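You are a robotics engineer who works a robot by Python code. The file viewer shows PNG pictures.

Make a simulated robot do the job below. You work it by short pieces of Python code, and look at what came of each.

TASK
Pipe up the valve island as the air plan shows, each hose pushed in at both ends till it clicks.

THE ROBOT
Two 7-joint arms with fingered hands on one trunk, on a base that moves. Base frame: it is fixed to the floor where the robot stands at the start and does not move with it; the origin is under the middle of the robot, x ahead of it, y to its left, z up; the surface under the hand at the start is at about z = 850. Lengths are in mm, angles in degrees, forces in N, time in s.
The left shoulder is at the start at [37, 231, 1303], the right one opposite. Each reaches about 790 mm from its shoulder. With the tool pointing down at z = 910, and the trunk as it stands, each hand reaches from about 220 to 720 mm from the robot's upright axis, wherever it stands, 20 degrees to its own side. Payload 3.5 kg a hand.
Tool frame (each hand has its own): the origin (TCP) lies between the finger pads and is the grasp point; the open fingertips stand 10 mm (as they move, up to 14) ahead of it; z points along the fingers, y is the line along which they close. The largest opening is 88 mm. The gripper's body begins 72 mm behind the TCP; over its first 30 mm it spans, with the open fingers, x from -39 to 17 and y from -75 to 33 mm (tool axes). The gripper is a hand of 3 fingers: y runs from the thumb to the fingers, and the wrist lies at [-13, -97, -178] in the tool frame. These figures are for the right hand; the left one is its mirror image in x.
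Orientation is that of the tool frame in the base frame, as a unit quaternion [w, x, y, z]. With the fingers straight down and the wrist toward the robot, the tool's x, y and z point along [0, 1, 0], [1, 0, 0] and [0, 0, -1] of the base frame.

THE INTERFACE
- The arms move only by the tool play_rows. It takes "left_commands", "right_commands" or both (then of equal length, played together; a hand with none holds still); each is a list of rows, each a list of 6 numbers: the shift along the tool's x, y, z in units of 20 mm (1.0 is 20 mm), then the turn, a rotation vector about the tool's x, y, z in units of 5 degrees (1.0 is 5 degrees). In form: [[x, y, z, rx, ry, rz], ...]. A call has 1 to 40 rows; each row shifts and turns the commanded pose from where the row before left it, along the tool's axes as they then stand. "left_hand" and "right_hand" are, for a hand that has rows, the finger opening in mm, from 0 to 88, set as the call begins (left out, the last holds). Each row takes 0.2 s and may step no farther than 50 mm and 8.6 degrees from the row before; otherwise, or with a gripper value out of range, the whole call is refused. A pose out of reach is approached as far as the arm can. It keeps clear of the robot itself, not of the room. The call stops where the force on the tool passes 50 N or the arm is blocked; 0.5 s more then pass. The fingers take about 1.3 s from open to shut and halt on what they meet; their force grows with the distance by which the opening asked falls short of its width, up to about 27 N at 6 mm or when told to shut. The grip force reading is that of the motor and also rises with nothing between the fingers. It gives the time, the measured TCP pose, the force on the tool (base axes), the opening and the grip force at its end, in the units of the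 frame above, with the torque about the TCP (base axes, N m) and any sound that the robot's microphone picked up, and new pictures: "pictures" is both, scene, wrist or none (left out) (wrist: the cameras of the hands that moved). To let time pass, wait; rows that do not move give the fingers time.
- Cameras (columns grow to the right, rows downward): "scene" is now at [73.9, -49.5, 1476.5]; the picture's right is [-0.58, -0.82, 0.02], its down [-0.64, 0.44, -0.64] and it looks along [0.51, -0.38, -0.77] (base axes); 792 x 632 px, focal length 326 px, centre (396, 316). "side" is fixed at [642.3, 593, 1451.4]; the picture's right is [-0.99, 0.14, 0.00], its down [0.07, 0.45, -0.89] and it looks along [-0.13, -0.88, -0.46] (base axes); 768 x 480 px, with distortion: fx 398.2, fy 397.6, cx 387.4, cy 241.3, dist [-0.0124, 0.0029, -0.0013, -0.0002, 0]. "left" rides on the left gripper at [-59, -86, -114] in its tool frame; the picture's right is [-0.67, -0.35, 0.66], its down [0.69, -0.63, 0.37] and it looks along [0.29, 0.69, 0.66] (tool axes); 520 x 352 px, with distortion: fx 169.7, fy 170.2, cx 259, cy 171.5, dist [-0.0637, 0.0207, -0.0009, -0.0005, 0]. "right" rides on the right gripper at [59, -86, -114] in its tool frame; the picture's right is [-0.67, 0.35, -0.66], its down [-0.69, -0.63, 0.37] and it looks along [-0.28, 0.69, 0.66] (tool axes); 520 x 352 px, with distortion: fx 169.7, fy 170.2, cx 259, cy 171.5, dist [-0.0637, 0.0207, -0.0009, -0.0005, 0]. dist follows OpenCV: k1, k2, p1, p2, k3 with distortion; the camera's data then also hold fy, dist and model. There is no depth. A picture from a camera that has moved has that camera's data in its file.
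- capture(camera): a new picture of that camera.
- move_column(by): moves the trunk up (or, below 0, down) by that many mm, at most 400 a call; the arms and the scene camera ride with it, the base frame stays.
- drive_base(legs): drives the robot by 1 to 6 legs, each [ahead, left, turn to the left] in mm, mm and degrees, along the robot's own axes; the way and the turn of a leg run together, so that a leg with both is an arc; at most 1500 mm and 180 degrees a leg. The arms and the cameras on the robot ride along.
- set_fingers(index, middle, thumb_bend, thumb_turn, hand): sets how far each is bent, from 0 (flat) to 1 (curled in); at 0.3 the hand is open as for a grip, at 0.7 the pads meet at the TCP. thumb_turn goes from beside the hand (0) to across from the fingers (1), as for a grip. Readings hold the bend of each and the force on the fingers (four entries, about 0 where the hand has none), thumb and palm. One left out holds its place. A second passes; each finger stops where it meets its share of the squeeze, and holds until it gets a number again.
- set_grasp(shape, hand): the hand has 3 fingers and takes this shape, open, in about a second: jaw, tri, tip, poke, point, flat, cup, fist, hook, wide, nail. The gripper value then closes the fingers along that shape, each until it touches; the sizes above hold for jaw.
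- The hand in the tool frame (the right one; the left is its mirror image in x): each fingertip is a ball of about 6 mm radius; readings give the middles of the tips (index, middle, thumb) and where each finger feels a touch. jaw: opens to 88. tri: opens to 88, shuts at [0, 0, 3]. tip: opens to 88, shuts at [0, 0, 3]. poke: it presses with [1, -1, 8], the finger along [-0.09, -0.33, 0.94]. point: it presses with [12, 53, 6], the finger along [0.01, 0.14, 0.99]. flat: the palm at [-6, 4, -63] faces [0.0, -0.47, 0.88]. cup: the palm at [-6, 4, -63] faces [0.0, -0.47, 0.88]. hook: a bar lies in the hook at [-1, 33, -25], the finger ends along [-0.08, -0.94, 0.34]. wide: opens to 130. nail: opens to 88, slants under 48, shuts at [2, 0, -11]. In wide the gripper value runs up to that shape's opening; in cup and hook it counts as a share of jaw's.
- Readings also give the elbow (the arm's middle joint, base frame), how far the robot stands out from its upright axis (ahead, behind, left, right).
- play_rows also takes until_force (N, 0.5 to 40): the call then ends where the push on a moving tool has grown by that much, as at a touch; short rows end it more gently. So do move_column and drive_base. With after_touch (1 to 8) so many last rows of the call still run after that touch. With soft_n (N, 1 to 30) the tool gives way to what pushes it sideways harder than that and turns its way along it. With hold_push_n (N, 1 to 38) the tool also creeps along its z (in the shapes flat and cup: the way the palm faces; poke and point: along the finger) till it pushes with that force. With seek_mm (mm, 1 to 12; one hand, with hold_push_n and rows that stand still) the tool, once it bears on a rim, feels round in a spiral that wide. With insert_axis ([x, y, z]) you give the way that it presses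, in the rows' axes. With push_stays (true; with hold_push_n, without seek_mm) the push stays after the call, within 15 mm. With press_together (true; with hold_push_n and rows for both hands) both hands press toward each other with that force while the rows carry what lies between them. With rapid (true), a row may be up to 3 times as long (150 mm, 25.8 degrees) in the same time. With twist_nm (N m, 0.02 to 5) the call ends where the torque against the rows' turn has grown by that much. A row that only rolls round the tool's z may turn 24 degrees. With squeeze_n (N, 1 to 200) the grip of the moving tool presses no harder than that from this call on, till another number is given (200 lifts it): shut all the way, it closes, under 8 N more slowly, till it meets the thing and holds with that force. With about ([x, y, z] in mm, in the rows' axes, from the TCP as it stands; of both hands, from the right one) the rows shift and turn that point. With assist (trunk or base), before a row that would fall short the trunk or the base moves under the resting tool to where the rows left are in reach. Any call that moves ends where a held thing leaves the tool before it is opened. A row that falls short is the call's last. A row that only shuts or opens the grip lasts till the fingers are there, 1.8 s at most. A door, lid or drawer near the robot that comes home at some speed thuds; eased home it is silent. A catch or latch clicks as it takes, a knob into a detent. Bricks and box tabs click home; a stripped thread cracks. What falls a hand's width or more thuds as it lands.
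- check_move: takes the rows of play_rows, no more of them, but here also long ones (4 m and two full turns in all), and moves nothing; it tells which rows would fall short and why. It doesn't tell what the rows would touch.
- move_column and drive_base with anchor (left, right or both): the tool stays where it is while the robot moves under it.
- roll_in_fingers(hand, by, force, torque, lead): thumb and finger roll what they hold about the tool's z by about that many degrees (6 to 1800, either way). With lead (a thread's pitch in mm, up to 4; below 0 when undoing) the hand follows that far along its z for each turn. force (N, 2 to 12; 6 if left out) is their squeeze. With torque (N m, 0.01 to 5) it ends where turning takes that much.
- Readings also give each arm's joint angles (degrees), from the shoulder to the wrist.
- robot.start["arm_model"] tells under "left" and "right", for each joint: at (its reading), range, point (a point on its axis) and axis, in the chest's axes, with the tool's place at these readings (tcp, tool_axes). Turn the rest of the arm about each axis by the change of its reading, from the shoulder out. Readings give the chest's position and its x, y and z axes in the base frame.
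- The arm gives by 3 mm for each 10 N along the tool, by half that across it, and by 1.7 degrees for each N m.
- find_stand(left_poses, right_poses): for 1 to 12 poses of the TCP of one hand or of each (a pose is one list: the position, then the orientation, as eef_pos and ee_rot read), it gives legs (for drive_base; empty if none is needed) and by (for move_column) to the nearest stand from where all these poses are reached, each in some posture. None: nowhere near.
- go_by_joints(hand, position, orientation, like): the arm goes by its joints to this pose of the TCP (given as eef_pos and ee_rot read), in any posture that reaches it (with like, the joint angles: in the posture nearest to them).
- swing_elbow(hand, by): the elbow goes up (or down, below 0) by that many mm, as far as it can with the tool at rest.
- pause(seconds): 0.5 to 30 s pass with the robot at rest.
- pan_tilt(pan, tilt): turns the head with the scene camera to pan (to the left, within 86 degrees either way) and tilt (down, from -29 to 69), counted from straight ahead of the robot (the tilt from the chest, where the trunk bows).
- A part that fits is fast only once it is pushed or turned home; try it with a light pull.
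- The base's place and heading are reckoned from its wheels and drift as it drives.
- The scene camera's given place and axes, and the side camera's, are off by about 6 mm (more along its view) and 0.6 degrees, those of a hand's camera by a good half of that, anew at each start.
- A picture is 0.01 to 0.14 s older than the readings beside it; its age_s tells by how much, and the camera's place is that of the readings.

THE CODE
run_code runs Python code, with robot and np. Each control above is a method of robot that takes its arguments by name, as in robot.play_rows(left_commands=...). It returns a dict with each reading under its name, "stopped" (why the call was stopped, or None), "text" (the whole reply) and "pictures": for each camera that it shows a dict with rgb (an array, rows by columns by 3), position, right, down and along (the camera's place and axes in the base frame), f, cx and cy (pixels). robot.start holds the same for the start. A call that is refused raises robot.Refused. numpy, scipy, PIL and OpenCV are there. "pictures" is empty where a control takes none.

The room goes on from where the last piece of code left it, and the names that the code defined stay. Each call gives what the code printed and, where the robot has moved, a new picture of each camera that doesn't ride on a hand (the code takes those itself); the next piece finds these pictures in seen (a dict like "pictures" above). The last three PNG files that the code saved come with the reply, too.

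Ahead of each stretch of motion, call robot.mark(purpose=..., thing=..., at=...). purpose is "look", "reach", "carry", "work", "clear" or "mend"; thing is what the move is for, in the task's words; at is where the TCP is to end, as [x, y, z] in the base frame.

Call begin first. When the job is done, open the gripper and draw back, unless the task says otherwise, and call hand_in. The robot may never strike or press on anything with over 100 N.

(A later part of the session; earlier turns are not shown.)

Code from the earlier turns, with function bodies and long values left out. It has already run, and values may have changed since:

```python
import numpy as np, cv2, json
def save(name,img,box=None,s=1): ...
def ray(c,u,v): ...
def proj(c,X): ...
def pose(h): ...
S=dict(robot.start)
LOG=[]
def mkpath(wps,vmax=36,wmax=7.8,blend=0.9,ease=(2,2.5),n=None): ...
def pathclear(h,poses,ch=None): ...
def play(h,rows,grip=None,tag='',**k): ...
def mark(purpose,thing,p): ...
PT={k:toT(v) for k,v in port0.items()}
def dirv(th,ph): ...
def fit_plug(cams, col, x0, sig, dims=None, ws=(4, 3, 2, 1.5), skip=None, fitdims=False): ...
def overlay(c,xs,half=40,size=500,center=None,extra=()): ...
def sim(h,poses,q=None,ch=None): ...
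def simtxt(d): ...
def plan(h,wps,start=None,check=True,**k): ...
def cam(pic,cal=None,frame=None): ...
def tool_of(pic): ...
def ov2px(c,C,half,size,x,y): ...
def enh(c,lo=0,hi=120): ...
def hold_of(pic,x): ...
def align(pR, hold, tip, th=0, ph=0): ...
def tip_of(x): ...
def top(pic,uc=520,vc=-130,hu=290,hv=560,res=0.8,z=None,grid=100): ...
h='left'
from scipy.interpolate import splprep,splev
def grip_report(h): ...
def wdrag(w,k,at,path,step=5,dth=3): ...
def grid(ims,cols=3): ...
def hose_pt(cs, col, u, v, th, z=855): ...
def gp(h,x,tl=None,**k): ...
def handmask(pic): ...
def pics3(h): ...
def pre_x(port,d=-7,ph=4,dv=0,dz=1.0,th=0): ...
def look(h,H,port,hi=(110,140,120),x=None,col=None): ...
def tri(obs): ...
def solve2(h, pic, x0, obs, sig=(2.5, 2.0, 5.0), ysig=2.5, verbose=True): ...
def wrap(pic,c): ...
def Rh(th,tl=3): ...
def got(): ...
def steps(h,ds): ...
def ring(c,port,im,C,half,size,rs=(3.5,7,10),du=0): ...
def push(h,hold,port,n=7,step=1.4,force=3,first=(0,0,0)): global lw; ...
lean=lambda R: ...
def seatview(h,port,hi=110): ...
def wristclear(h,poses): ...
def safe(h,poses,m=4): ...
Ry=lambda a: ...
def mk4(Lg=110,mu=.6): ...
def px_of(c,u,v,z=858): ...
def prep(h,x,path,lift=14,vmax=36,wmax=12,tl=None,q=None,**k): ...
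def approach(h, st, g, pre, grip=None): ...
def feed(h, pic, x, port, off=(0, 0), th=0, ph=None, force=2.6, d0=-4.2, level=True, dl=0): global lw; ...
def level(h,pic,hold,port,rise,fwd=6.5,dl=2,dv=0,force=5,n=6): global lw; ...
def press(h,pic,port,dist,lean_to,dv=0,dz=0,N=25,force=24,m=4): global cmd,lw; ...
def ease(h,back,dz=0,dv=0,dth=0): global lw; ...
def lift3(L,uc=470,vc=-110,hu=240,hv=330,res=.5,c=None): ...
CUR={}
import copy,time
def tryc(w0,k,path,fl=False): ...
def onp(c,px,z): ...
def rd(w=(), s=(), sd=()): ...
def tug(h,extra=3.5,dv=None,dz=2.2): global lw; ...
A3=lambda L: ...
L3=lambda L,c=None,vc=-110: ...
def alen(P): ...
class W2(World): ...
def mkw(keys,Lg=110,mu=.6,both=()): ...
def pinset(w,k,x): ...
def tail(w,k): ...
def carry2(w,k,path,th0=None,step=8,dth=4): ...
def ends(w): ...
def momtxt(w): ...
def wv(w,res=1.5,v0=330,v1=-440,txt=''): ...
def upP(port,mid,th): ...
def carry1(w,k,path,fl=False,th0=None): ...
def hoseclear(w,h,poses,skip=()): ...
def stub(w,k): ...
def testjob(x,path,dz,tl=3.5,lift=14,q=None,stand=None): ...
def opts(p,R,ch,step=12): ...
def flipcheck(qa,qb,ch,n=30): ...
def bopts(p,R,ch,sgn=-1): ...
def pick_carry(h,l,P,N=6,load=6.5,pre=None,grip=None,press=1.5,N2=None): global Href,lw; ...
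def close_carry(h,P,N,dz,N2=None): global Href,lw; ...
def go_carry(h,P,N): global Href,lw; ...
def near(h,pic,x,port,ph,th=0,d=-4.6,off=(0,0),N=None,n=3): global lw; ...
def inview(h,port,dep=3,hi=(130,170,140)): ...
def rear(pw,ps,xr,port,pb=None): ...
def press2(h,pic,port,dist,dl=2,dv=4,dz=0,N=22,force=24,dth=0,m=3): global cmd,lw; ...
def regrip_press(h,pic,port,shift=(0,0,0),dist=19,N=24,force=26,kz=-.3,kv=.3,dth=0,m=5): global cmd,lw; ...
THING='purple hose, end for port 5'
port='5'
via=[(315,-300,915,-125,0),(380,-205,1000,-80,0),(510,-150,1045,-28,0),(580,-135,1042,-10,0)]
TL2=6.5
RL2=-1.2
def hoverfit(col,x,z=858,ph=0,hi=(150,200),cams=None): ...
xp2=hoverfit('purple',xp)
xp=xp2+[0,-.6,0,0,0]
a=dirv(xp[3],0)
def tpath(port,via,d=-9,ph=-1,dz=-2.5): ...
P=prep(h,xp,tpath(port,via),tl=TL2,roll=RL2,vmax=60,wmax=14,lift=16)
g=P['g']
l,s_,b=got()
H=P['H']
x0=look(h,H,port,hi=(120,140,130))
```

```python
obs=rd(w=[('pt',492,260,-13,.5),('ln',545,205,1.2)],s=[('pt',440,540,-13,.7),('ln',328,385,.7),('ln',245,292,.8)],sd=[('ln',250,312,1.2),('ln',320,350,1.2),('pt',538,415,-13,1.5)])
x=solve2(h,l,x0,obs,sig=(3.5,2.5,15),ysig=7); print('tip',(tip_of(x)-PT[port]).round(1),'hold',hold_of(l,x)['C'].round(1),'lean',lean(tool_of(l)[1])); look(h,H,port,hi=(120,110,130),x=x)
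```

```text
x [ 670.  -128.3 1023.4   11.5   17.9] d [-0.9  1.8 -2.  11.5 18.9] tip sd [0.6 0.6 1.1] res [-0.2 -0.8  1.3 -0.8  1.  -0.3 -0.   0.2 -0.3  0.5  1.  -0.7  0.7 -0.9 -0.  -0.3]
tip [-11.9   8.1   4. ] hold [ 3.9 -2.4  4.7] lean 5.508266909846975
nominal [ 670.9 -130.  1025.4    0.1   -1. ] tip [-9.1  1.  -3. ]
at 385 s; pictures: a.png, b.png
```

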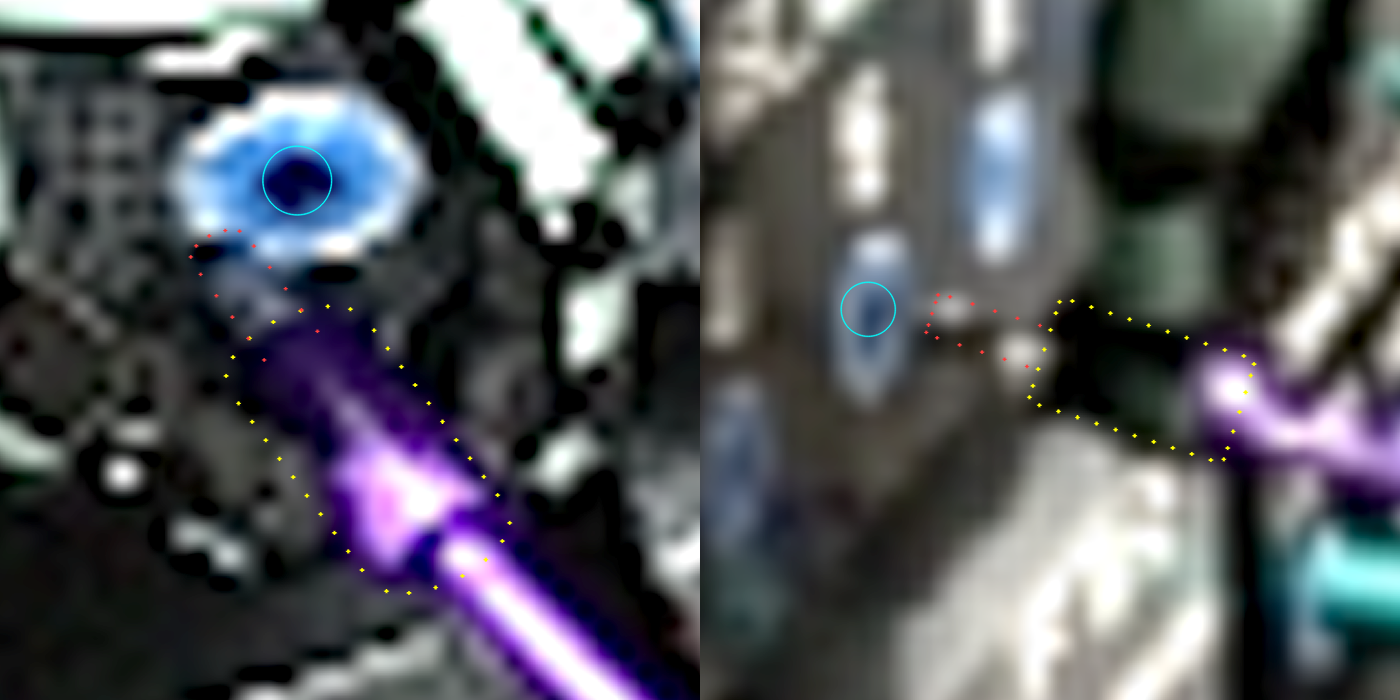

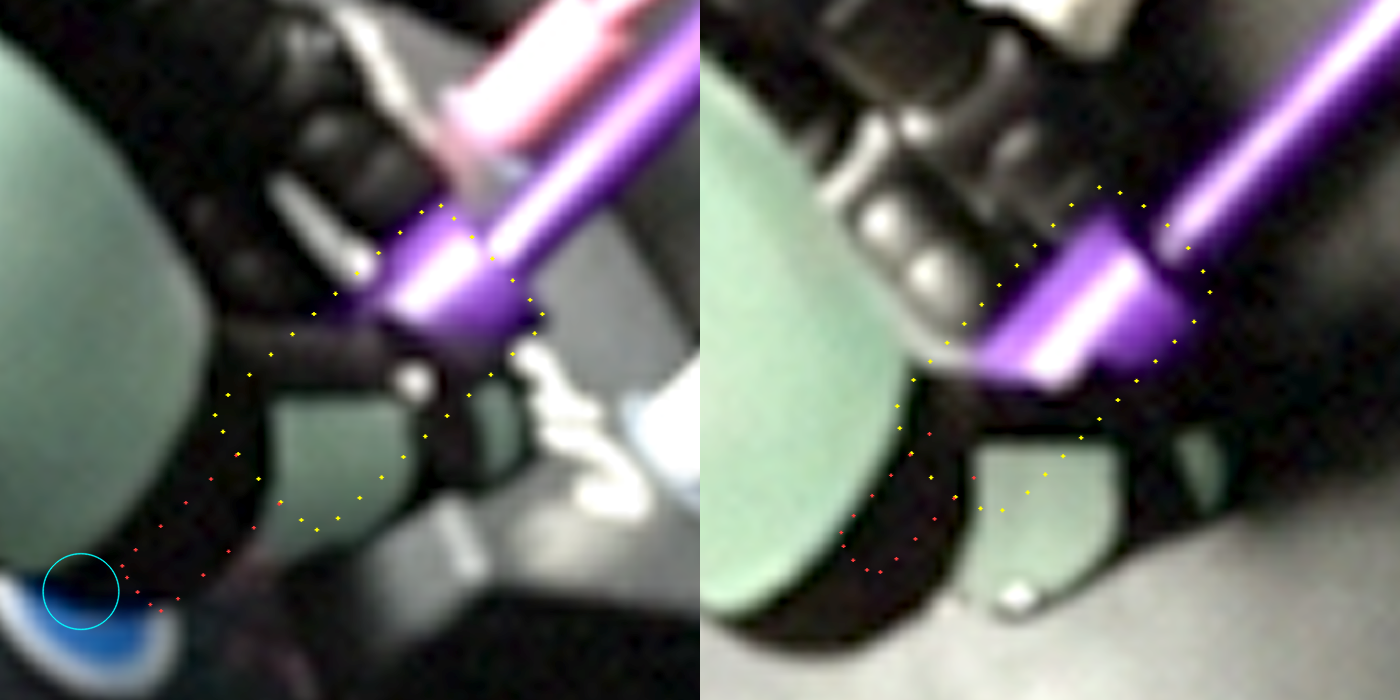

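```python
hold=hold_of(l,x)
for th in (8,5,2):
  for ph in (18,16,14):
    ps=[align(tool_of(l),hold,PT[port]+[d,0,0],th,ph) for d in (0,2)]; print(th,ph,round(lean(ps[0][1]),1),pathclear(h,ps[:1])[0],pathclear(h,ps[1:])[0])
```

```text
8 18 5.3 (7, 'island', 3) (5, 'island', 3)
8 16 3.4 (5, 'island', 3) (3, 'island', 3)
8 14 1.4 (2, 'sol', 2) (1, 'sol', 2)
5 18 5.2 (6, 'island', 3) (4, 'island', 3)
5 16 3.2 (4, 'sol', 2) (2, 'sol', 2)
5 14 1.3 (0, 'sol', 2) (-1, 'sol', 2)
2 18 5.2 (5, 'island', 3) (4, 'island', 3)
2 16 3.2 (2, 'sol', 2) (0, 'sol', 2)
2 14 1.2 (-1, 'sol', 2) (-3, 'sol', 2)
at 385 s; pictures: none, as the robot has not moved
```

```python
mark('work',THING,PT[port]+[-20,0,0]); hold=near(h,l,x,port,15.7,th=5,N=10,off=(-.5,-.8),d=-5)
```

```text
clear (7, 'island', 3) wrist 63.7 
left T [ 666.8 -130.3 1026. ] q [ 23.  85. -36.  81. 135. -55. -48.] elbow [ 451.  150. 1282.] F [-0.1  0.3  0.1] w 0.0 gf 8.9 t 386.4
  STOPPED stopped in row 3 (left hand): the held thing left the tool; the commanded pose is now the measured one
   {"left joints allow a turn about the tool's z of": [200.0, -20.0], 'heard': 'thud', 'stopped in row 3 (left hand)': 'the held thing left the tool; the commanded pose is now the measured one'}
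  F [0.1, 0.0, 0.1] tips [[-5.2, 4.8, 3.6], [8.8, 3.1, 2.5], [-0.4, -4.4, 3.0]] touch-tip [None, None, None]
at 387 s; pictures: scene, side
```

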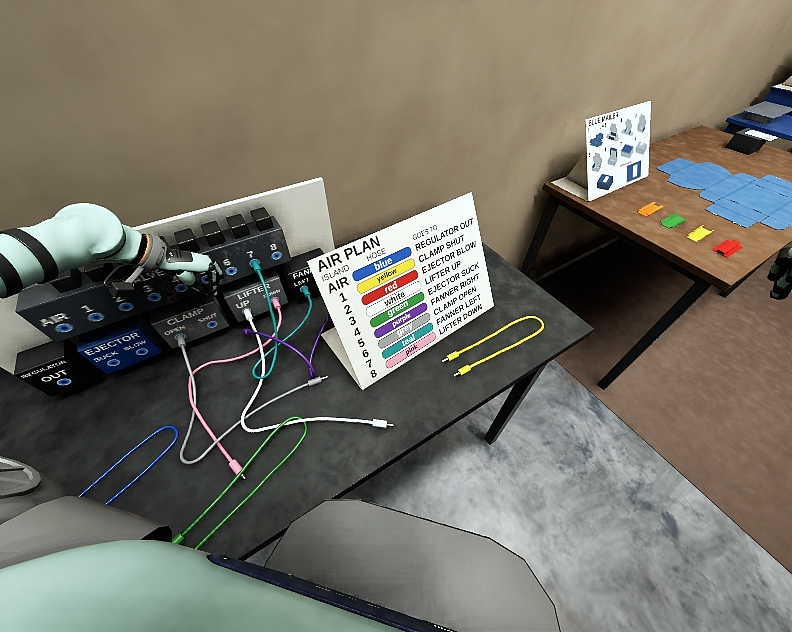

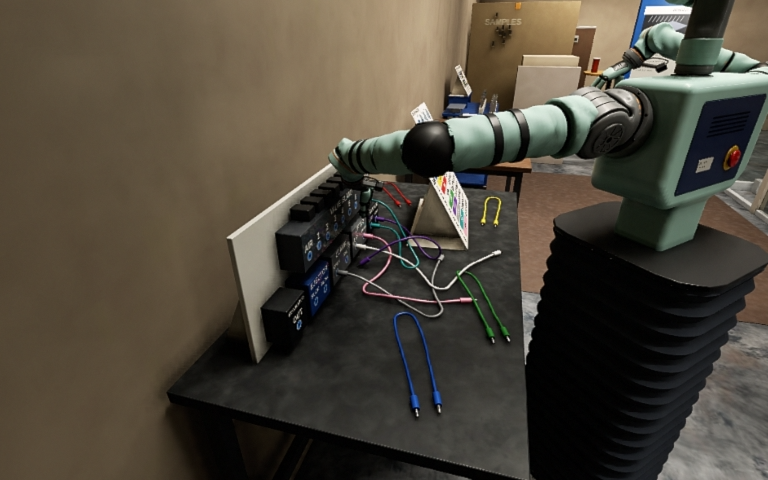

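```python
l,s_,b=got(); x0=look(h,hold,port,hi=(120,110,120))
```

```text
nominal [ 671.8 -129.1 1021.9   10.6   17.6] tip [-9.9  6.8  2.4]
at 387 s; pictures: a.png, b.png
```

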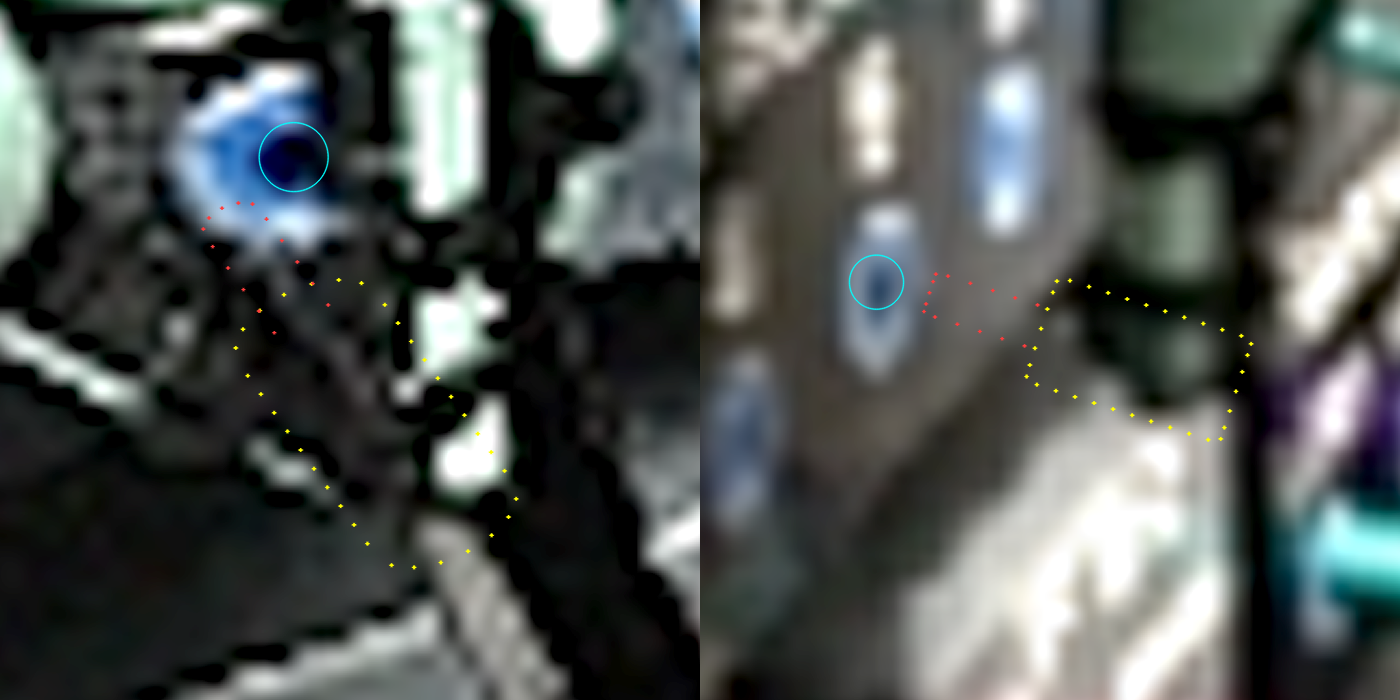

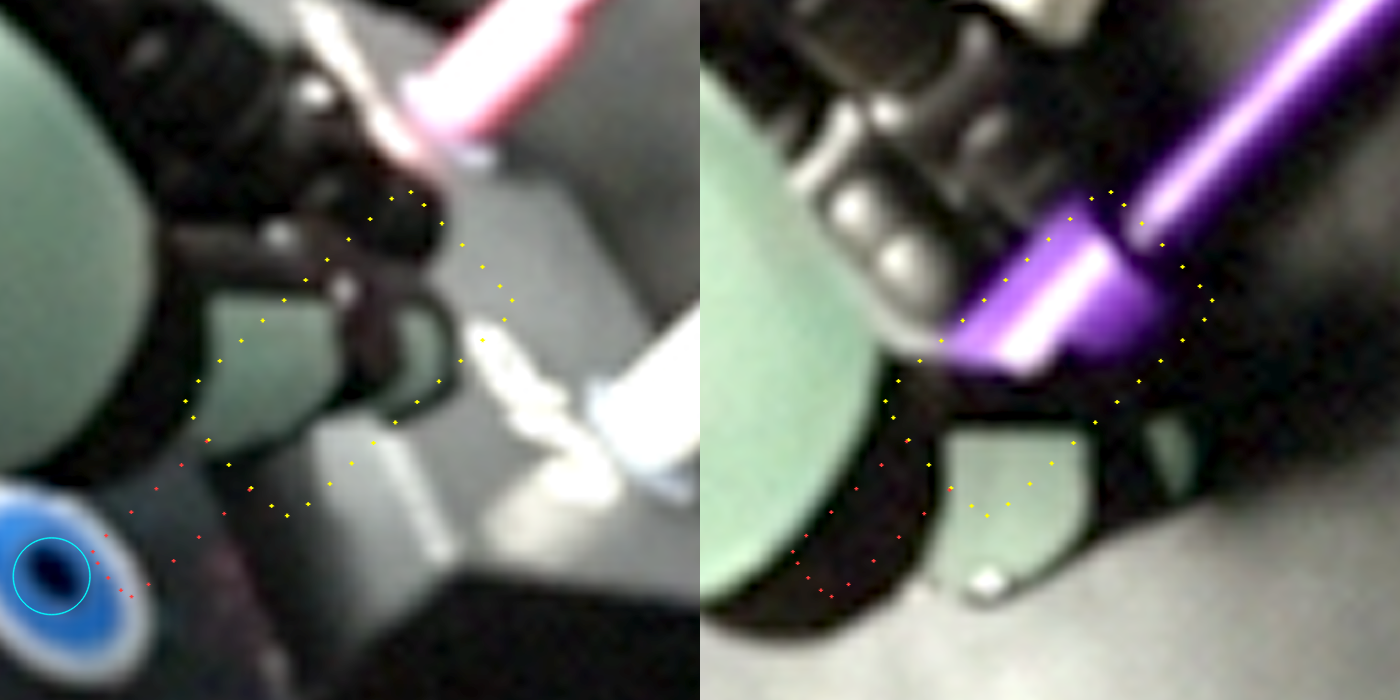

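```python
save('a.png',np.hstack([top(s_,uc=590,vc=-190,hu=150,hv=190,res=0.45),top(b,uc=590,vc=-190,hu=150,hv=190,res=0.45)]))
save('b.png',cv2.resize(enh(cam(l),0,130)['rgb'].astype(np.uint8),None,fx=2.4,fy=2.4,interpolation=cv2.INTER_CUBIC))
Cg=np.array([660,-110,870.]); save('c.png',np.hstack([overlay(enh(cam(s_),0,110),[],70,600,center=Cg),overlay(enh(cam(b),0,110),[],70,600,center=Cg),overlay(enh(cam(l),0,110),[],70,600,center=Cg)]))
```

```text
at 387 s; pictures: a.png, b.png, c.png
```

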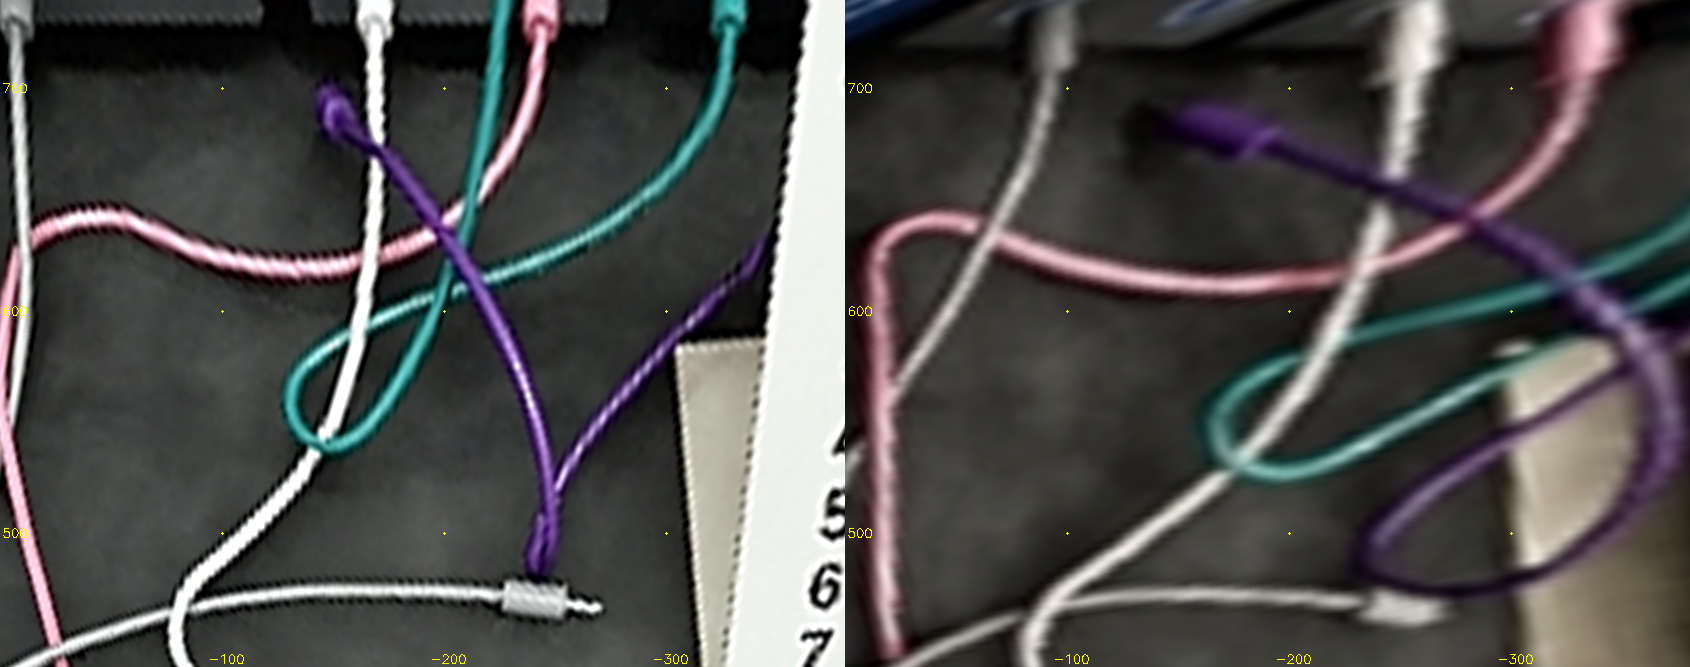

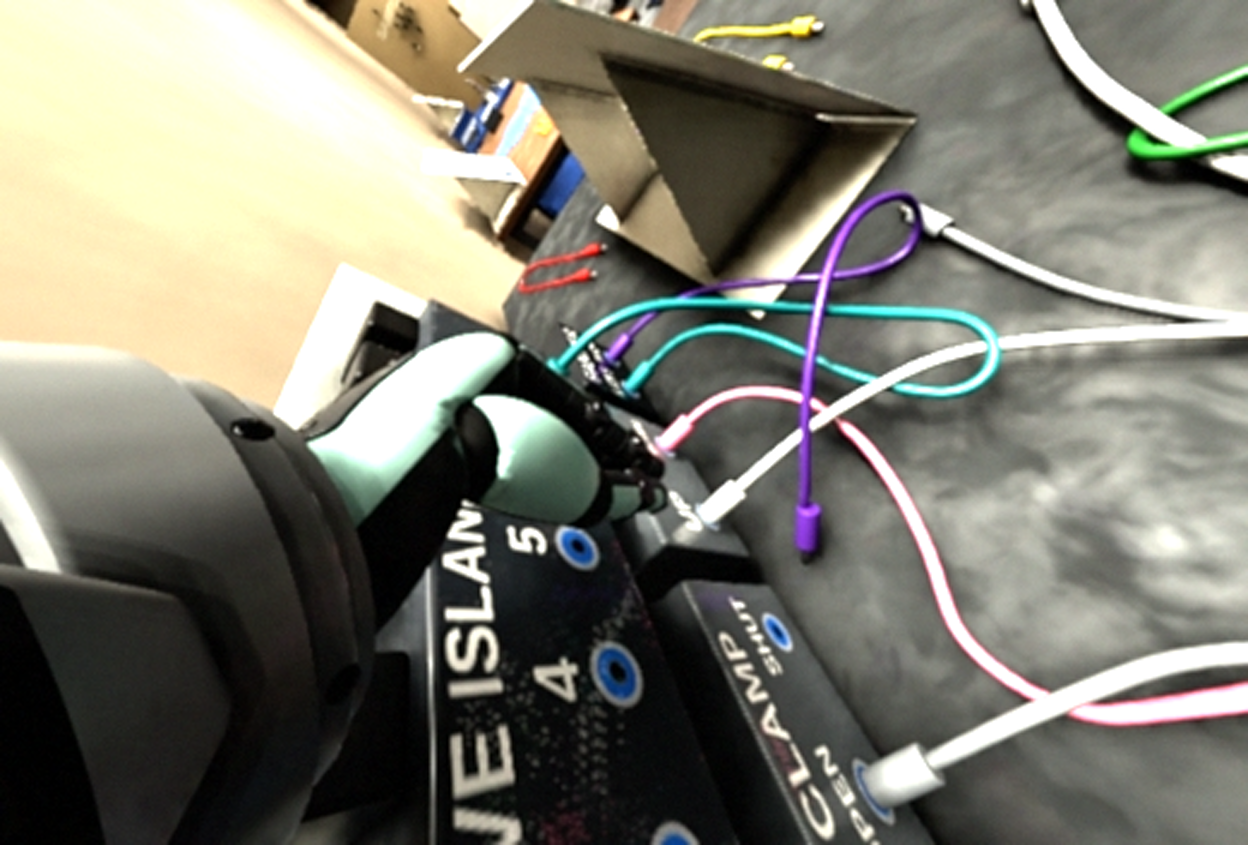

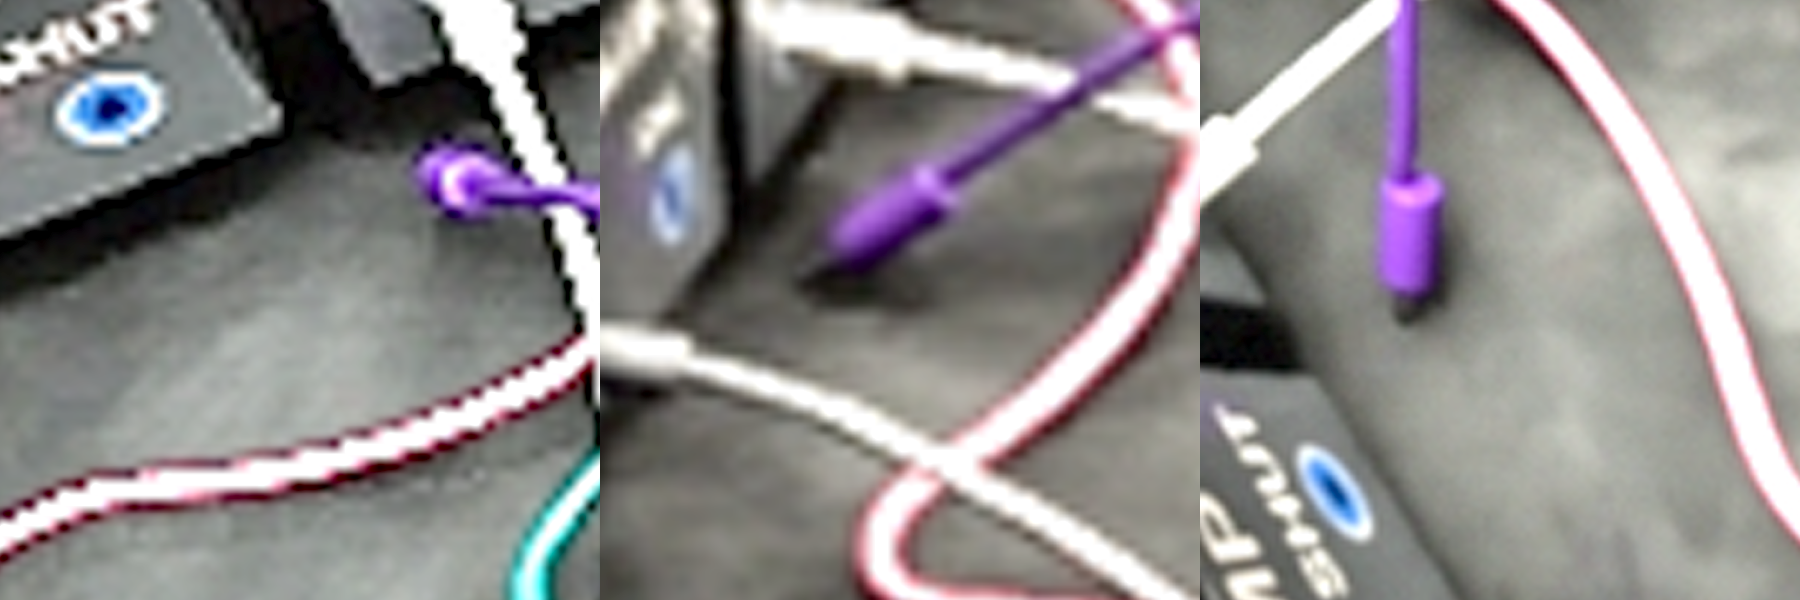

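```python
prev=None
for t,e in LOG:
    for hh in ('left','right'):
        if hh+'_fingertips' not in e: continue
        sh=e.get(hh+'_shape'); gf=e.get(hh+'_grip_force',0); st_=e.get('stopped')
        if gf>2 and e.get('t',0)<250 or (st_ and 'left the tool' in str(st_) and hh=='left'):
            tp=np.array(e[hh+'_fingertips']); f=e[hh+'_finger forces']
            print(e.get('t'),hh[0],sh,'z%.0f'%e[hh+'_eef_pos'][2],'gf%.0f'%gf,'w%.0f'%e[hh+'_gripper_width'],[f[0],f[1],f[4]],tp[:,2].tolist(),'DROP' if st_ and 'left the tool' in str(st_) else '',e.get('heard') or '')
```

```text
10.7 r jaw z861 gf27 w9 [14.3, 9.4, 23.0] [2.9, 2.6, 2.3]  
12.4 l jaw z1236 gf0 w88 [0.0, 0.1, 0.1] [2.8, 2.5, 0.6] DROP 
12.4 r jaw z909 gf17 w0 [0.1, 0.1, 0.0] [4.1, 2.6, 1.3] DROP 
22.1 r tip z861 gf5 w9 [6.9, 0.1, 5.8] [4.5, -40.4, 2.7]  
23.3 r tip z889 gf5 w11 [4.6, 0.0, 4.7] [2.6, -48.4, 1.6]  
24.4 r tip z889 gf12 w8 [10.6, 0.0, 10.3] [3.2, -49.0, 2.7]  
26.3 r tip z889 gf12 w10 [11.5, 0.0, 11.3] [3.5, -49.0, 1.7]  
27.4 r tip z906 gf12 w10 [11.6, 0.0, 11.2] [3.5, -49.0, 1.7]  
32.0 r tip z921 gf18 w8 [0.1, 0.1, 0.1] [-0.8, -49.0, -2.1]  
52.2 r jaw z862 gf12 w6 [9.7, 3.4, 12.3] [4.0, 3.6, 3.2]  
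52.9 r jaw z872 gf12 w5 [8.5, 4.1, 12.5] [4.2, 3.6, 3.2]  
54.4 r jaw z871 gf12 w5 [8.5, 4.1, 12.5] [4.2, 3.6, 3.2]  
57.3 r jaw z923 gf12 w5 [9.6, 2.5, 12.3] [4.5, 3.0, 3.2]  
59.0 r jaw z923 gf12 w6 [9.9, 2.8, 12.3] [5.1, 2.6, 3.2]  
61.6 r jaw z905 gf11 w6 [8.6, 2.3, 11.1] [5.1, 3.7, 2.3]  
63.4 r jaw z911 gf12 w4 [9.1, 2.2, 10.5] [3.8, 3.9, 2.0]  
64.7 r jaw z909 gf12 w4 [0.0, 0.0, 0.0] [2.1, 1.9, 1.1]  
70.7 r jaw z862 gf5 w5 [5.4, 0.3, 1.6] [4.9, 4.5, 3.1]  
73.2 r jaw z903 gf5 w7 [3.7, 2.8, 6.1] [3.1, 3.8, 2.1]  
75.3 r jaw z907 gf5 w5 [3.2, 3.0, 6.1] [3.2, 3.8, 2.1]  
77.4 r jaw z906 gf19 w5 [12.8, 11.8, 21.4] [3.7, 4.1, 2.9]  snap
78.9 r jaw z904 gf19 w5 [10.4, 8.3, 18.5] [3.8, 4.4, 3.0]  
100.7 l jaw z861 gf5 w11 [4.7, 1.8, 5.2] [3.1, 2.9, 1.7]  
103.2 l jaw z1085 gf1 w0 [0.0, 0.0, 0.0] [3.9, 3.8, 3.5] DROP thud
110.3 l jaw z862 gf8 w9 [6.0, 2.2, 5.3] [4.5, 2.7, 1.6]  
113.0 l jaw z907 gf8 w8 [4.1, 3.5, 7.5] [3.8, 2.6, 2.4]  
114.3 l jaw z906 gf8 w8 [4.1, 1.5, 5.0] [3.0, 3.1, 1.7]  
123.3 l jaw z862 gf4 w0 [2.4, 0.0, 1.6] [3.7, 5.4, 3.8]  
125.6 l jaw z862 gf4 w0 [3.2, 0.4, 3.3] [5.0, 5.4, 3.8]  
127.1 l jaw z861 gf4 w0 [2.1, 0.1, 1.9] [4.2, 5.4, 3.8]  
136.4 l jaw z861 gf8 w7 [5.1, 3.7, 9.1] [2.6, 3.7, 3.4]  
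139.8 l jaw z906 gf8 w7 [3.9, 3.9, 8.3] [2.6, 3.7, 3.4]  
141.3 l jaw z903 gf8 w6 [1.7, 2.0, 4.5] [3.6, 4.5, 2.5]  
151.7 l jaw z861 gf5 w7 [7.5, 1.4, 5.7] [3.3, 3.3, 3.0]  
153.4 l jaw z861 gf7 w7 [4.9, 2.0, 6.5] [3.3, 3.4, 3.0]  
158.7 l jaw z860 gf6 w9 [7.4, 2.3, 5.0] [3.6, 2.0, 2.8]  
161.4 l jaw z900 gf6 w9 [3.8, 3.2, 6.6] [3.1, 3.3, 2.9]  
164.3 l jaw z901 gf6 w8 [2.3, 2.9, 5.8] [2.4, 2.5, 3.8]  
165.6 l jaw z901 gf6 w6 [2.4, 3.4, 5.8] [2.4, 2.5, 3.8]  
167.7 l jaw z897 gf20 w6 [7.3, 6.8, 17.6] [2.0, 1.9, 2.1]  
173.6 l jaw z906 gf17 w9 [11.2, 6.2, 16.5] [3.4, 2.7, 2.4]  snap
174.7 l jaw z906 gf18 w9 [10.8, 7.0, 15.8] [3.4, 2.7, 2.2]  
185.3 l jaw z861 gf4 w0 [0.3, 0.4, 0.0] [4.3, 5.1, 4.4]  
195.6 l jaw z860 gf6 w12 [8.7, 0.5, 4.4] [2.5, 2.4, 1.9]  
198.0 l jaw z902 gf6 w10 [4.0, 1.0, 5.0] [3.8, 2.4, 1.9]  
200.3 l jaw z903 gf0 w1 [0.0, 0.0, 0.0] [3.0, 3.4, 1.7] DROP 
206.6 l jaw z864 gf5 w0 [0.1, 0.0, 0.0] [5.3, 4.4, 3.7]  
209.1 l jaw z885 gf4 w0 [0.0, 0.0, 0.0] [5.4, 4.4, 3.8]  
213.1 l jaw z872 gf4 w0 [0.1, 0.0, 0.0] [5.4, 5.6, 3.8]  
220.9 l jaw z860 gf6 w7 [3.4, 2.4, 11.4] [2.5, 3.8, 3.4]  
223.2 l jaw z901 gf6 w8 [3.5, 3.5, 6.9] [2.6, 3.7, 3.5]  
225.2 l jaw z902 gf6 w8 [3.5, 3.8, 6.9] [2.5, 3.7, 2.7]  
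226.6 l jaw z904 gf6 w8 [3.4, 3.7, 7.3] [2.5, 4.2, 3.0]  
228.4 l jaw z902 gf6 w7 [2.8, 3.4, 6.7] [3.3, 2.5, 3.5]  
229.7 l jaw z902 gf6 w7 [2.9, 3.6, 6.8] [3.3, 2.5, 2.3]  
231.6 l jaw z902 gf6 w6 [3.2, 2.8, 6.6] [3.3, 3.8, 2.3]  
232.7 l jaw z900 gf6 w5 [3.1, 3.2, 6.6] [3.3, 3.8, 2.3]  
235.0 l jaw z906 gf6 w7 [2.9, 2.5, 7.3] [3.3, 2.6, 3.6]  
236.7 l jaw z906 gf18 w8 [10.6, 6.4, 21.1] [2.6, 3.5, 3.1]  
239.9 l jaw z907 gf19 w9 [14.2, 6.7, 20.7] [3.5, 2.8, 1.4]  
240.9 l jaw z906 gf25 w7 [15.7, 10.9, 26.7] [3.1, 1.9, 2.3]  snap
241.8 l jaw z908 gf25 w7 [17.4, 7.5, 25.2] [2.9, 2.2, 2.1]  
242.7 l jaw z905 gf24 w7 [17.1, 8.0, 24.9] [2.9, 2.2, 1.9]  
386.4 l jaw z1026 gf9 w0 [0.1, 0.0, 0.1] [3.6, 2.5, 3.0] DROP thud
at 387 s; pictures: none, as the robot has not moved
```

```python
def curve3(pw_list,cA,cB,ptsB):
    # for each pixel in camera A, the point on its ray that projects on the polyline ptsB in camera B
    PB=np.array(ptsB,float); tck,_=splprep(PB.T,s=0,k=min(3,len(PB)-1)); PB=np.array(splev(np.linspace(0,1,400),tck)).T; out=[]
    for px in pw_list:
        d=np.ravel(ray(cA,*px)); d/=np.linalg.norm(d); zs=np.arange(853,1060,.5); X=cA['position']+d*((zs-cA['position'][2])/d[2])[:,None]; pb=proj(cB,X); D=np.linalg.norm(pb[:,None]-PB[None],axis=2).min(1); j=D.argmin(); out.append(np.r_[X[j],D[j]])
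    return np.array(out)
cs,cb,cl=cam(s_),cam(b),cam(l)
tv=lambda c,x,y,x0=0:proj(c,np.array([740-.45*y,0-.45*(x-x0),856.]))[0]
sp=[(345,120),(380,160),(420,205),(460,255),(495,315),(525,380),(545,450),(550,510)]
wl=[(809,510),(807,470),(808,400),(815,330),(830,265),(850,220),(875,199),(900,195)]
A=curve3([tv(cs,*p) for p in sp],cs,cl,[(np.array(p)+.5)/2.4-.5 for p in wl]); print(A.round(1))
sb_=[(1262,140),(1330,160),(1400,185),(1480,220),(1570,275),(1635,340),(1665,410),(1650,480),(1590,555),(1500,590)]
A2=curve3([tv(cs,*p) for p in sp],cs,cb,[tv(cb,*p,845) for p in sb_]); print(A2.round(1))
for nm,a_,b_,c_ in (('rear',(465,185),(335,188),(210,185)),('front',(440,170),(245,248),(210,285))):
    X=tri([(cs,np.array(ov2px(cs,Cg,70,600,*a_))),(cb,np.array(ov2px(cb,Cg,70,600,*b_))),(cl,np.array(ov2px(cl,Cg,70,600,*c_)))]); print(nm,np.round(X[0] if isinstance(X,tuple) else X,1))
```

```text
[[ 600.6 -161.6  946.     0.1]
 [ 591.1 -174.9  939.5    0. ]
 [ 569.9 -190.6  943.5    0.2]
 [ 567.5 -206.4  923.5    0.5]
 [ 535.2 -220.2  933.5    0. ]
 [ 514.1 -232.4  927.5    0.1]
 [ 495.1 -241.2  915.     0.2]
 [ 480.3 -244.3  900.5    0.2]]
[[ 667.5 -156.6  875.5    0.4]
 [ 612.7 -173.8  916.     0.1]
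 [ 583.7 -190.4  928.     0. ]
 [ 561.1 -206.3  931.     0. ]
 [ 537.2 -220.2  931.     0.1]
 [ 516.  -232.5  925.     0.1]
 [ 495.1 -241.2  915.     0.1]
 [ 478.3 -244.1  903.5    0. ]]
rear [ 661.9 -147.8  877.9]
front [ 683.2 -139.   862. ]
at 387 s; pictures: none, as the robot has not moved
```

```python
def hose_pose(X,th,tl=2,roll=0):
    R=gp(h,np.array([0,0,858,th,0]),tl,roll=roll)[1]; return np.array(X,float)-R@[0,-1,3.6],R
gH=hose_pose([553,-210,930.5],26,0); st=pose(h)
rows,poses,ok=plan(h,[(np.array([600,-165,1020.]),Rh(12,3)),(gH[0]+[0,0,32],gH[1])],start=st,check=False,vmax=36,wmax=8)
wp=[gH,(gH[0]+[-25,10,70],gH[1]),hose_pose([500,-170,1040],0),hose_pose([470,-150,1040],-70),hose_pose([440,-165,1010],-140),hose_pose([425,-190,960],-170,0),hose_pose([445,-195,890],-170,0)]
ps=mkpath(wp,vmax=36,wmax=12,blend=.8); allp=poses+mkpath([poses[-1],gH],vmax=15)+ps
print(len(ps),simtxt(sim(h,allp)),pathclear(h,allp),wristclear(h,allp)); d=sim(h,allp); print(np.array(d['Q'])[::3].round().astype(int).tolist())
```

```text
7 rows;  | err 0.000 arm 77(row 0) hand 23 self 216 limit 31 q4min 83 q6min 32 dq 22 end [25, 80, -49, 110, 64, -40, 40] (24, 'island', 3)
22 err 0.000 arm 36(row 33) hand 10 self 185 limit 12 q4min 83 q6min 30 dq 29 end [40, 47, -62, 92, 127, -146, -105] ((10, 'plan', 9), (16, 'plan', 0)) 72.9032449563341
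[[22, 86, -37, 84, 132, -52, -45], [27, 89, -50, 105, 92, -33, 4], [25, 80, -49, 110, 64, -40, 40], [24, 78, -50, 107, 61, -38, 40], [23, 78, -50, 107, 61, -38, 40], [26, 95, -50, 121, 82, -32, 18], [25, 97, -46, 116, 133, -46, -49], [31, 89, -46, 108, 147, -79, -68], [41, 78, -52, 104, 151, -107, -77], [48, 69, -60, 105, 151, -128, -85], [48, 55, -67, 103, 140, -144, -95], [40, 47, -62, 92, 127, -146, -105]]
at 387 s; pictures: none, as the robot has not moved
```

```python
CUR['teal']=A3([[681,-319,903],[650,-313,898],[618,-278,890],[600,-228,880],[588,-178,870],[572,-138,862],[553,-130,862],[536,-142,868],[538,-162,880],[556,-180,900],[580,-194,924],[606,-208,965],[638,-222,1008],[681,-231,1028]])
CUR['purple']=A3([[681,-373,903],[645,-366,898],[603,-338,890],[565,-292,876],[535,-258,864],[505,-243,856],[484,-241,862],[472,-243,880],[478,-244,903],[495,-241,916],[516,-232,926],[548,-213,931],[584,-190,928],[613,-174,916],[640,-160,897],[662,-148,878]])
CUR['grey']=A3([[681,-21,903],[648,-21,899],[610,-22,891],[579,-18,879],[538,-5,865],[502,15,857],[471,34,854],[451,37,854],[435,27,854],[431,8,855],[448,-28,860],[466,-85,855],[474,-140,854],[474,-190,855],[471,-227,858]])
CUR['white']=A3([[681,-171,903],[650,-172,900],[610,-171,892],[570,-164,879],[538,-146,866],[505,-116,859],[475,-86,861],[450,-78,855],[428,-88,854],[417,-120,854],[402,-175,859],[378,-225,857],[348,-270,855],[319,-305,858]])
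CUR['green']=A3([[318,52,858],[335,10,857],[362,-45,863],[390,-105,861],[410,-148,861],[414,-170,856],[395,-187,854],[370,-178,854],[350,-140,854],[328,-80,854],[305,-10,854],[288,35,856],[281,50,858]])
t=time.time(); W0=mkw(['teal','pink','purple','grey','white','green'],both=('teal',)); W0.muh=.7; print(ends(W0)); ims=[wv(W0)]
def pinchpath(w0,k,X0,th0,pts):
    w=copy.deepcopy(w0); wdrag(w,k,np.array(X0[:2]),[(p[0]-X0[0],p[1]-X0[1],p[2]-X0[2],p[3]-th0) for p in pts],step=8,dth=4); return w
r_=W0.rods['purple']; X0=(r_.X[19]+r_.X[20])/2; print(X0.round())
for pts in ([(528,-200,1000,26),(500,-185,1030,-10),(480,-175,1030,-80),(450,-180,1010,-140),(435,-195,960,-170),(450,-200,890,-170)],
            [(528,-200,1010,26),(530,-190,1070,-20),(510,-185,1080,-90),(470,-185,1050,-150),(440,-200,980,-170),(450,-205,890,-170)]):
    w=pinchpath(W0,'purple',X0,26,pts); print(ends(w)); 
    for j in (3,4): 
        wc=copy.deepcopy(w)
        for k,r in wc.rods.items(): r.X=w.log[j][wc.sl[k]]
        ims.append(wv(wc,txt=str(pts[j-1])))
    ims.append(wv(w))
save('a.png',grid(ims[:1]+ims[1:],4)); print(time.time()-t)
```

```text
{'pink': [383, -43, 859, -166], 'purple': [675, -130, 864, 33], 'grey': [467, -241, 858, -100], 'white': [310, -316, 858, -128], 'green': [275, 61, 858, 111]}
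[ 549. -222.  910.]
{'pink': [382, -40, 859, -171], 'purple': [293, -259, 859, -159], 'grey': [480, -241, 858, -89], 'white': [312, -319, 858, -126], 'green': [277, 58, 858, 112]}
{'pink': [382, -40, 859, -171], 'purple': [296, -269, 859, -158], 'grey': [481, -241, 858, -89], 'white': [312, -319, 858, -126], 'green': [277, 58, 858, 112]}
24.892651557922363
at 387 s; pictures: none, as the robot has not moved
```

```python
save('a.png',grid([ims[0],ims[1],ims[2],ims[3],ims[4],ims[6]],3))
```

```text
at 387 s; pictures: a.png
```

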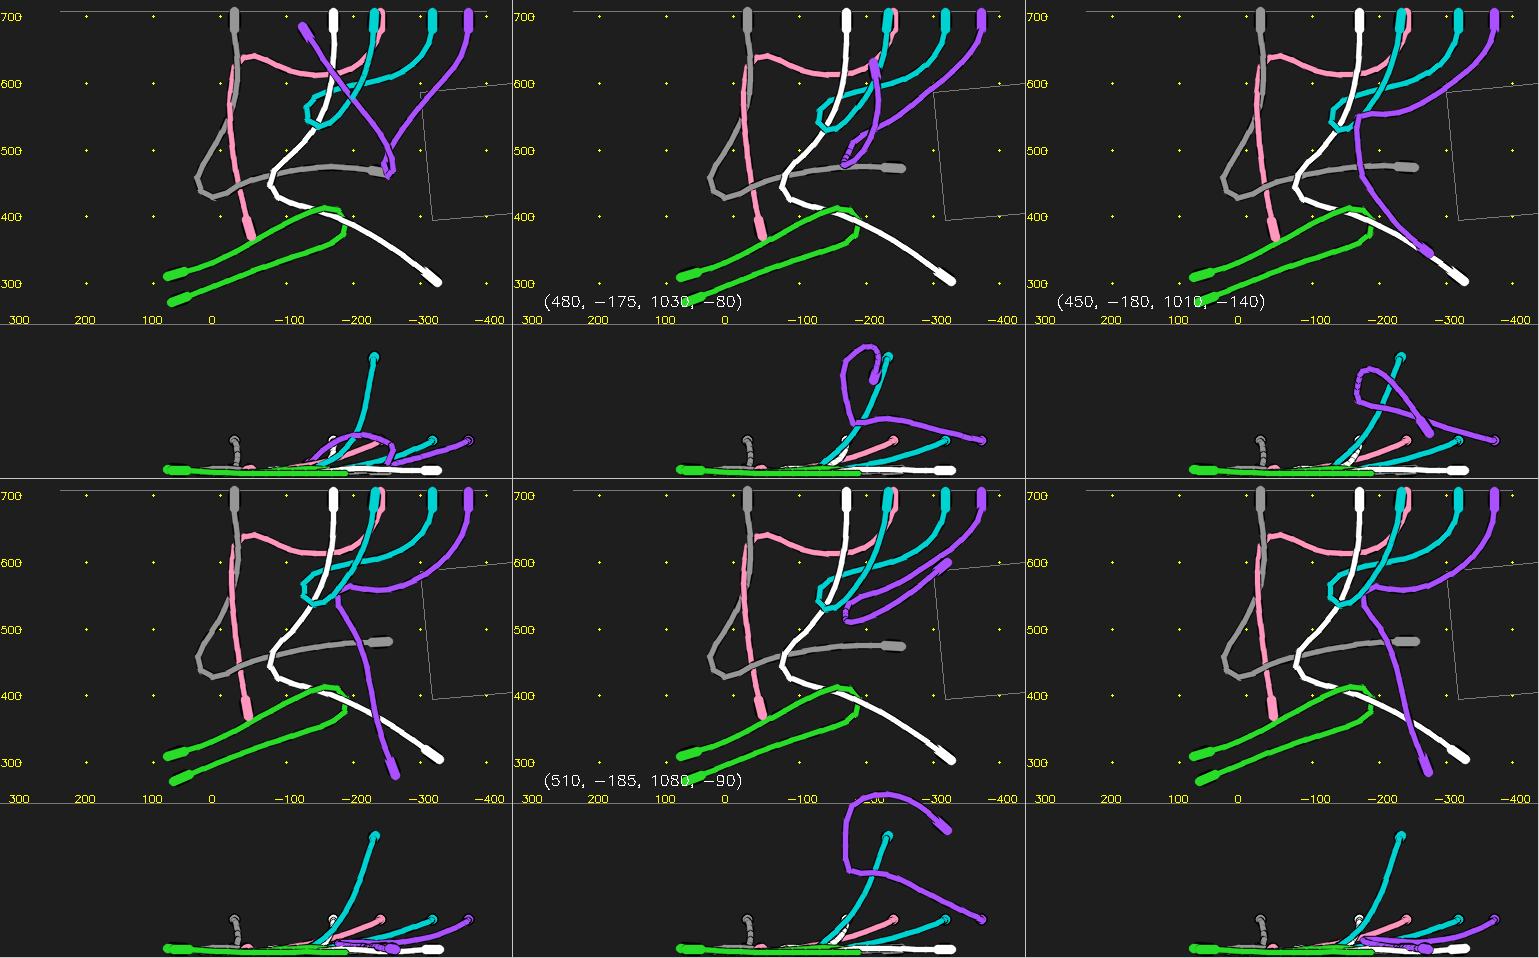

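```python
THING='purple hose, fallen end'
gH=hose_pose([551,-211.5,930.5],28,0); st=pose(h)
rows,poses,ok=plan(h,[(np.array([600,-165,1020.]),Rh(12,3)),(gH[0]+[0,0,30],gH[1])],start=st,check=False,vmax=36,wmax=8)
if ok and safe(h,poses):
    mark('mend',THING,gH[0]); r=play(h,rows,grip=20,pictures='wrist'); lw=wrap(r['pictures'][h],h); grip_report(h)
l,s_,b=pics3(h); tp=np.array(S[h+'_fingertips']); land=[(gH[0]+gH[1]@t,6) for t in tp]; Cg=np.array([551,-211.5,930.5])
save('a.png',np.hstack([overlay(enh(cam(c),0,130),[],45,600,center=Cg,extra=land+[(Cg,3)]) for c in (l,s_,b)]))
print(hose_pt([cam(l),cam(b)],'purple',551,-211.5,30,z=930.5).round(1),hose_pt([cam(l),cam(s_),cam(b)],'purple',540,-218,30,z=930.5).round(1))
```

```text
7 rows;  | err 0.000 arm 77(row 0) hand 23 self 212 limit 31 q4min 83 q6min 32 dq 24 end [24, 80, -49, 110, 61, -41, 45] (24, 'island', 3)
  clear (24, 'island', 3) wrist 73.0 
left T [ 550.5 -213.2  964.7] q [ 24.  80. -48. 111.  61. -41.  45.] elbow [ 451.  139. 1255.] F [-0.2 -0.8  0. ] w 19.6 gf 0.1 t 388.6
   {"left joints allow a turn about the tool's z of": [10.0, -90.0]}
  F [0.1, 0.0, 0.1] tips [[-5.4, 15.4, 3.4], [8.7, 15.9, 2.8], [-0.2, -15.9, 3.3]] touch-tip [None, None, None]
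[ 551.3 -212.   930.7] [ 541.  -219.8  927.9]
at 389 s; pictures: scene, side, a.png
```

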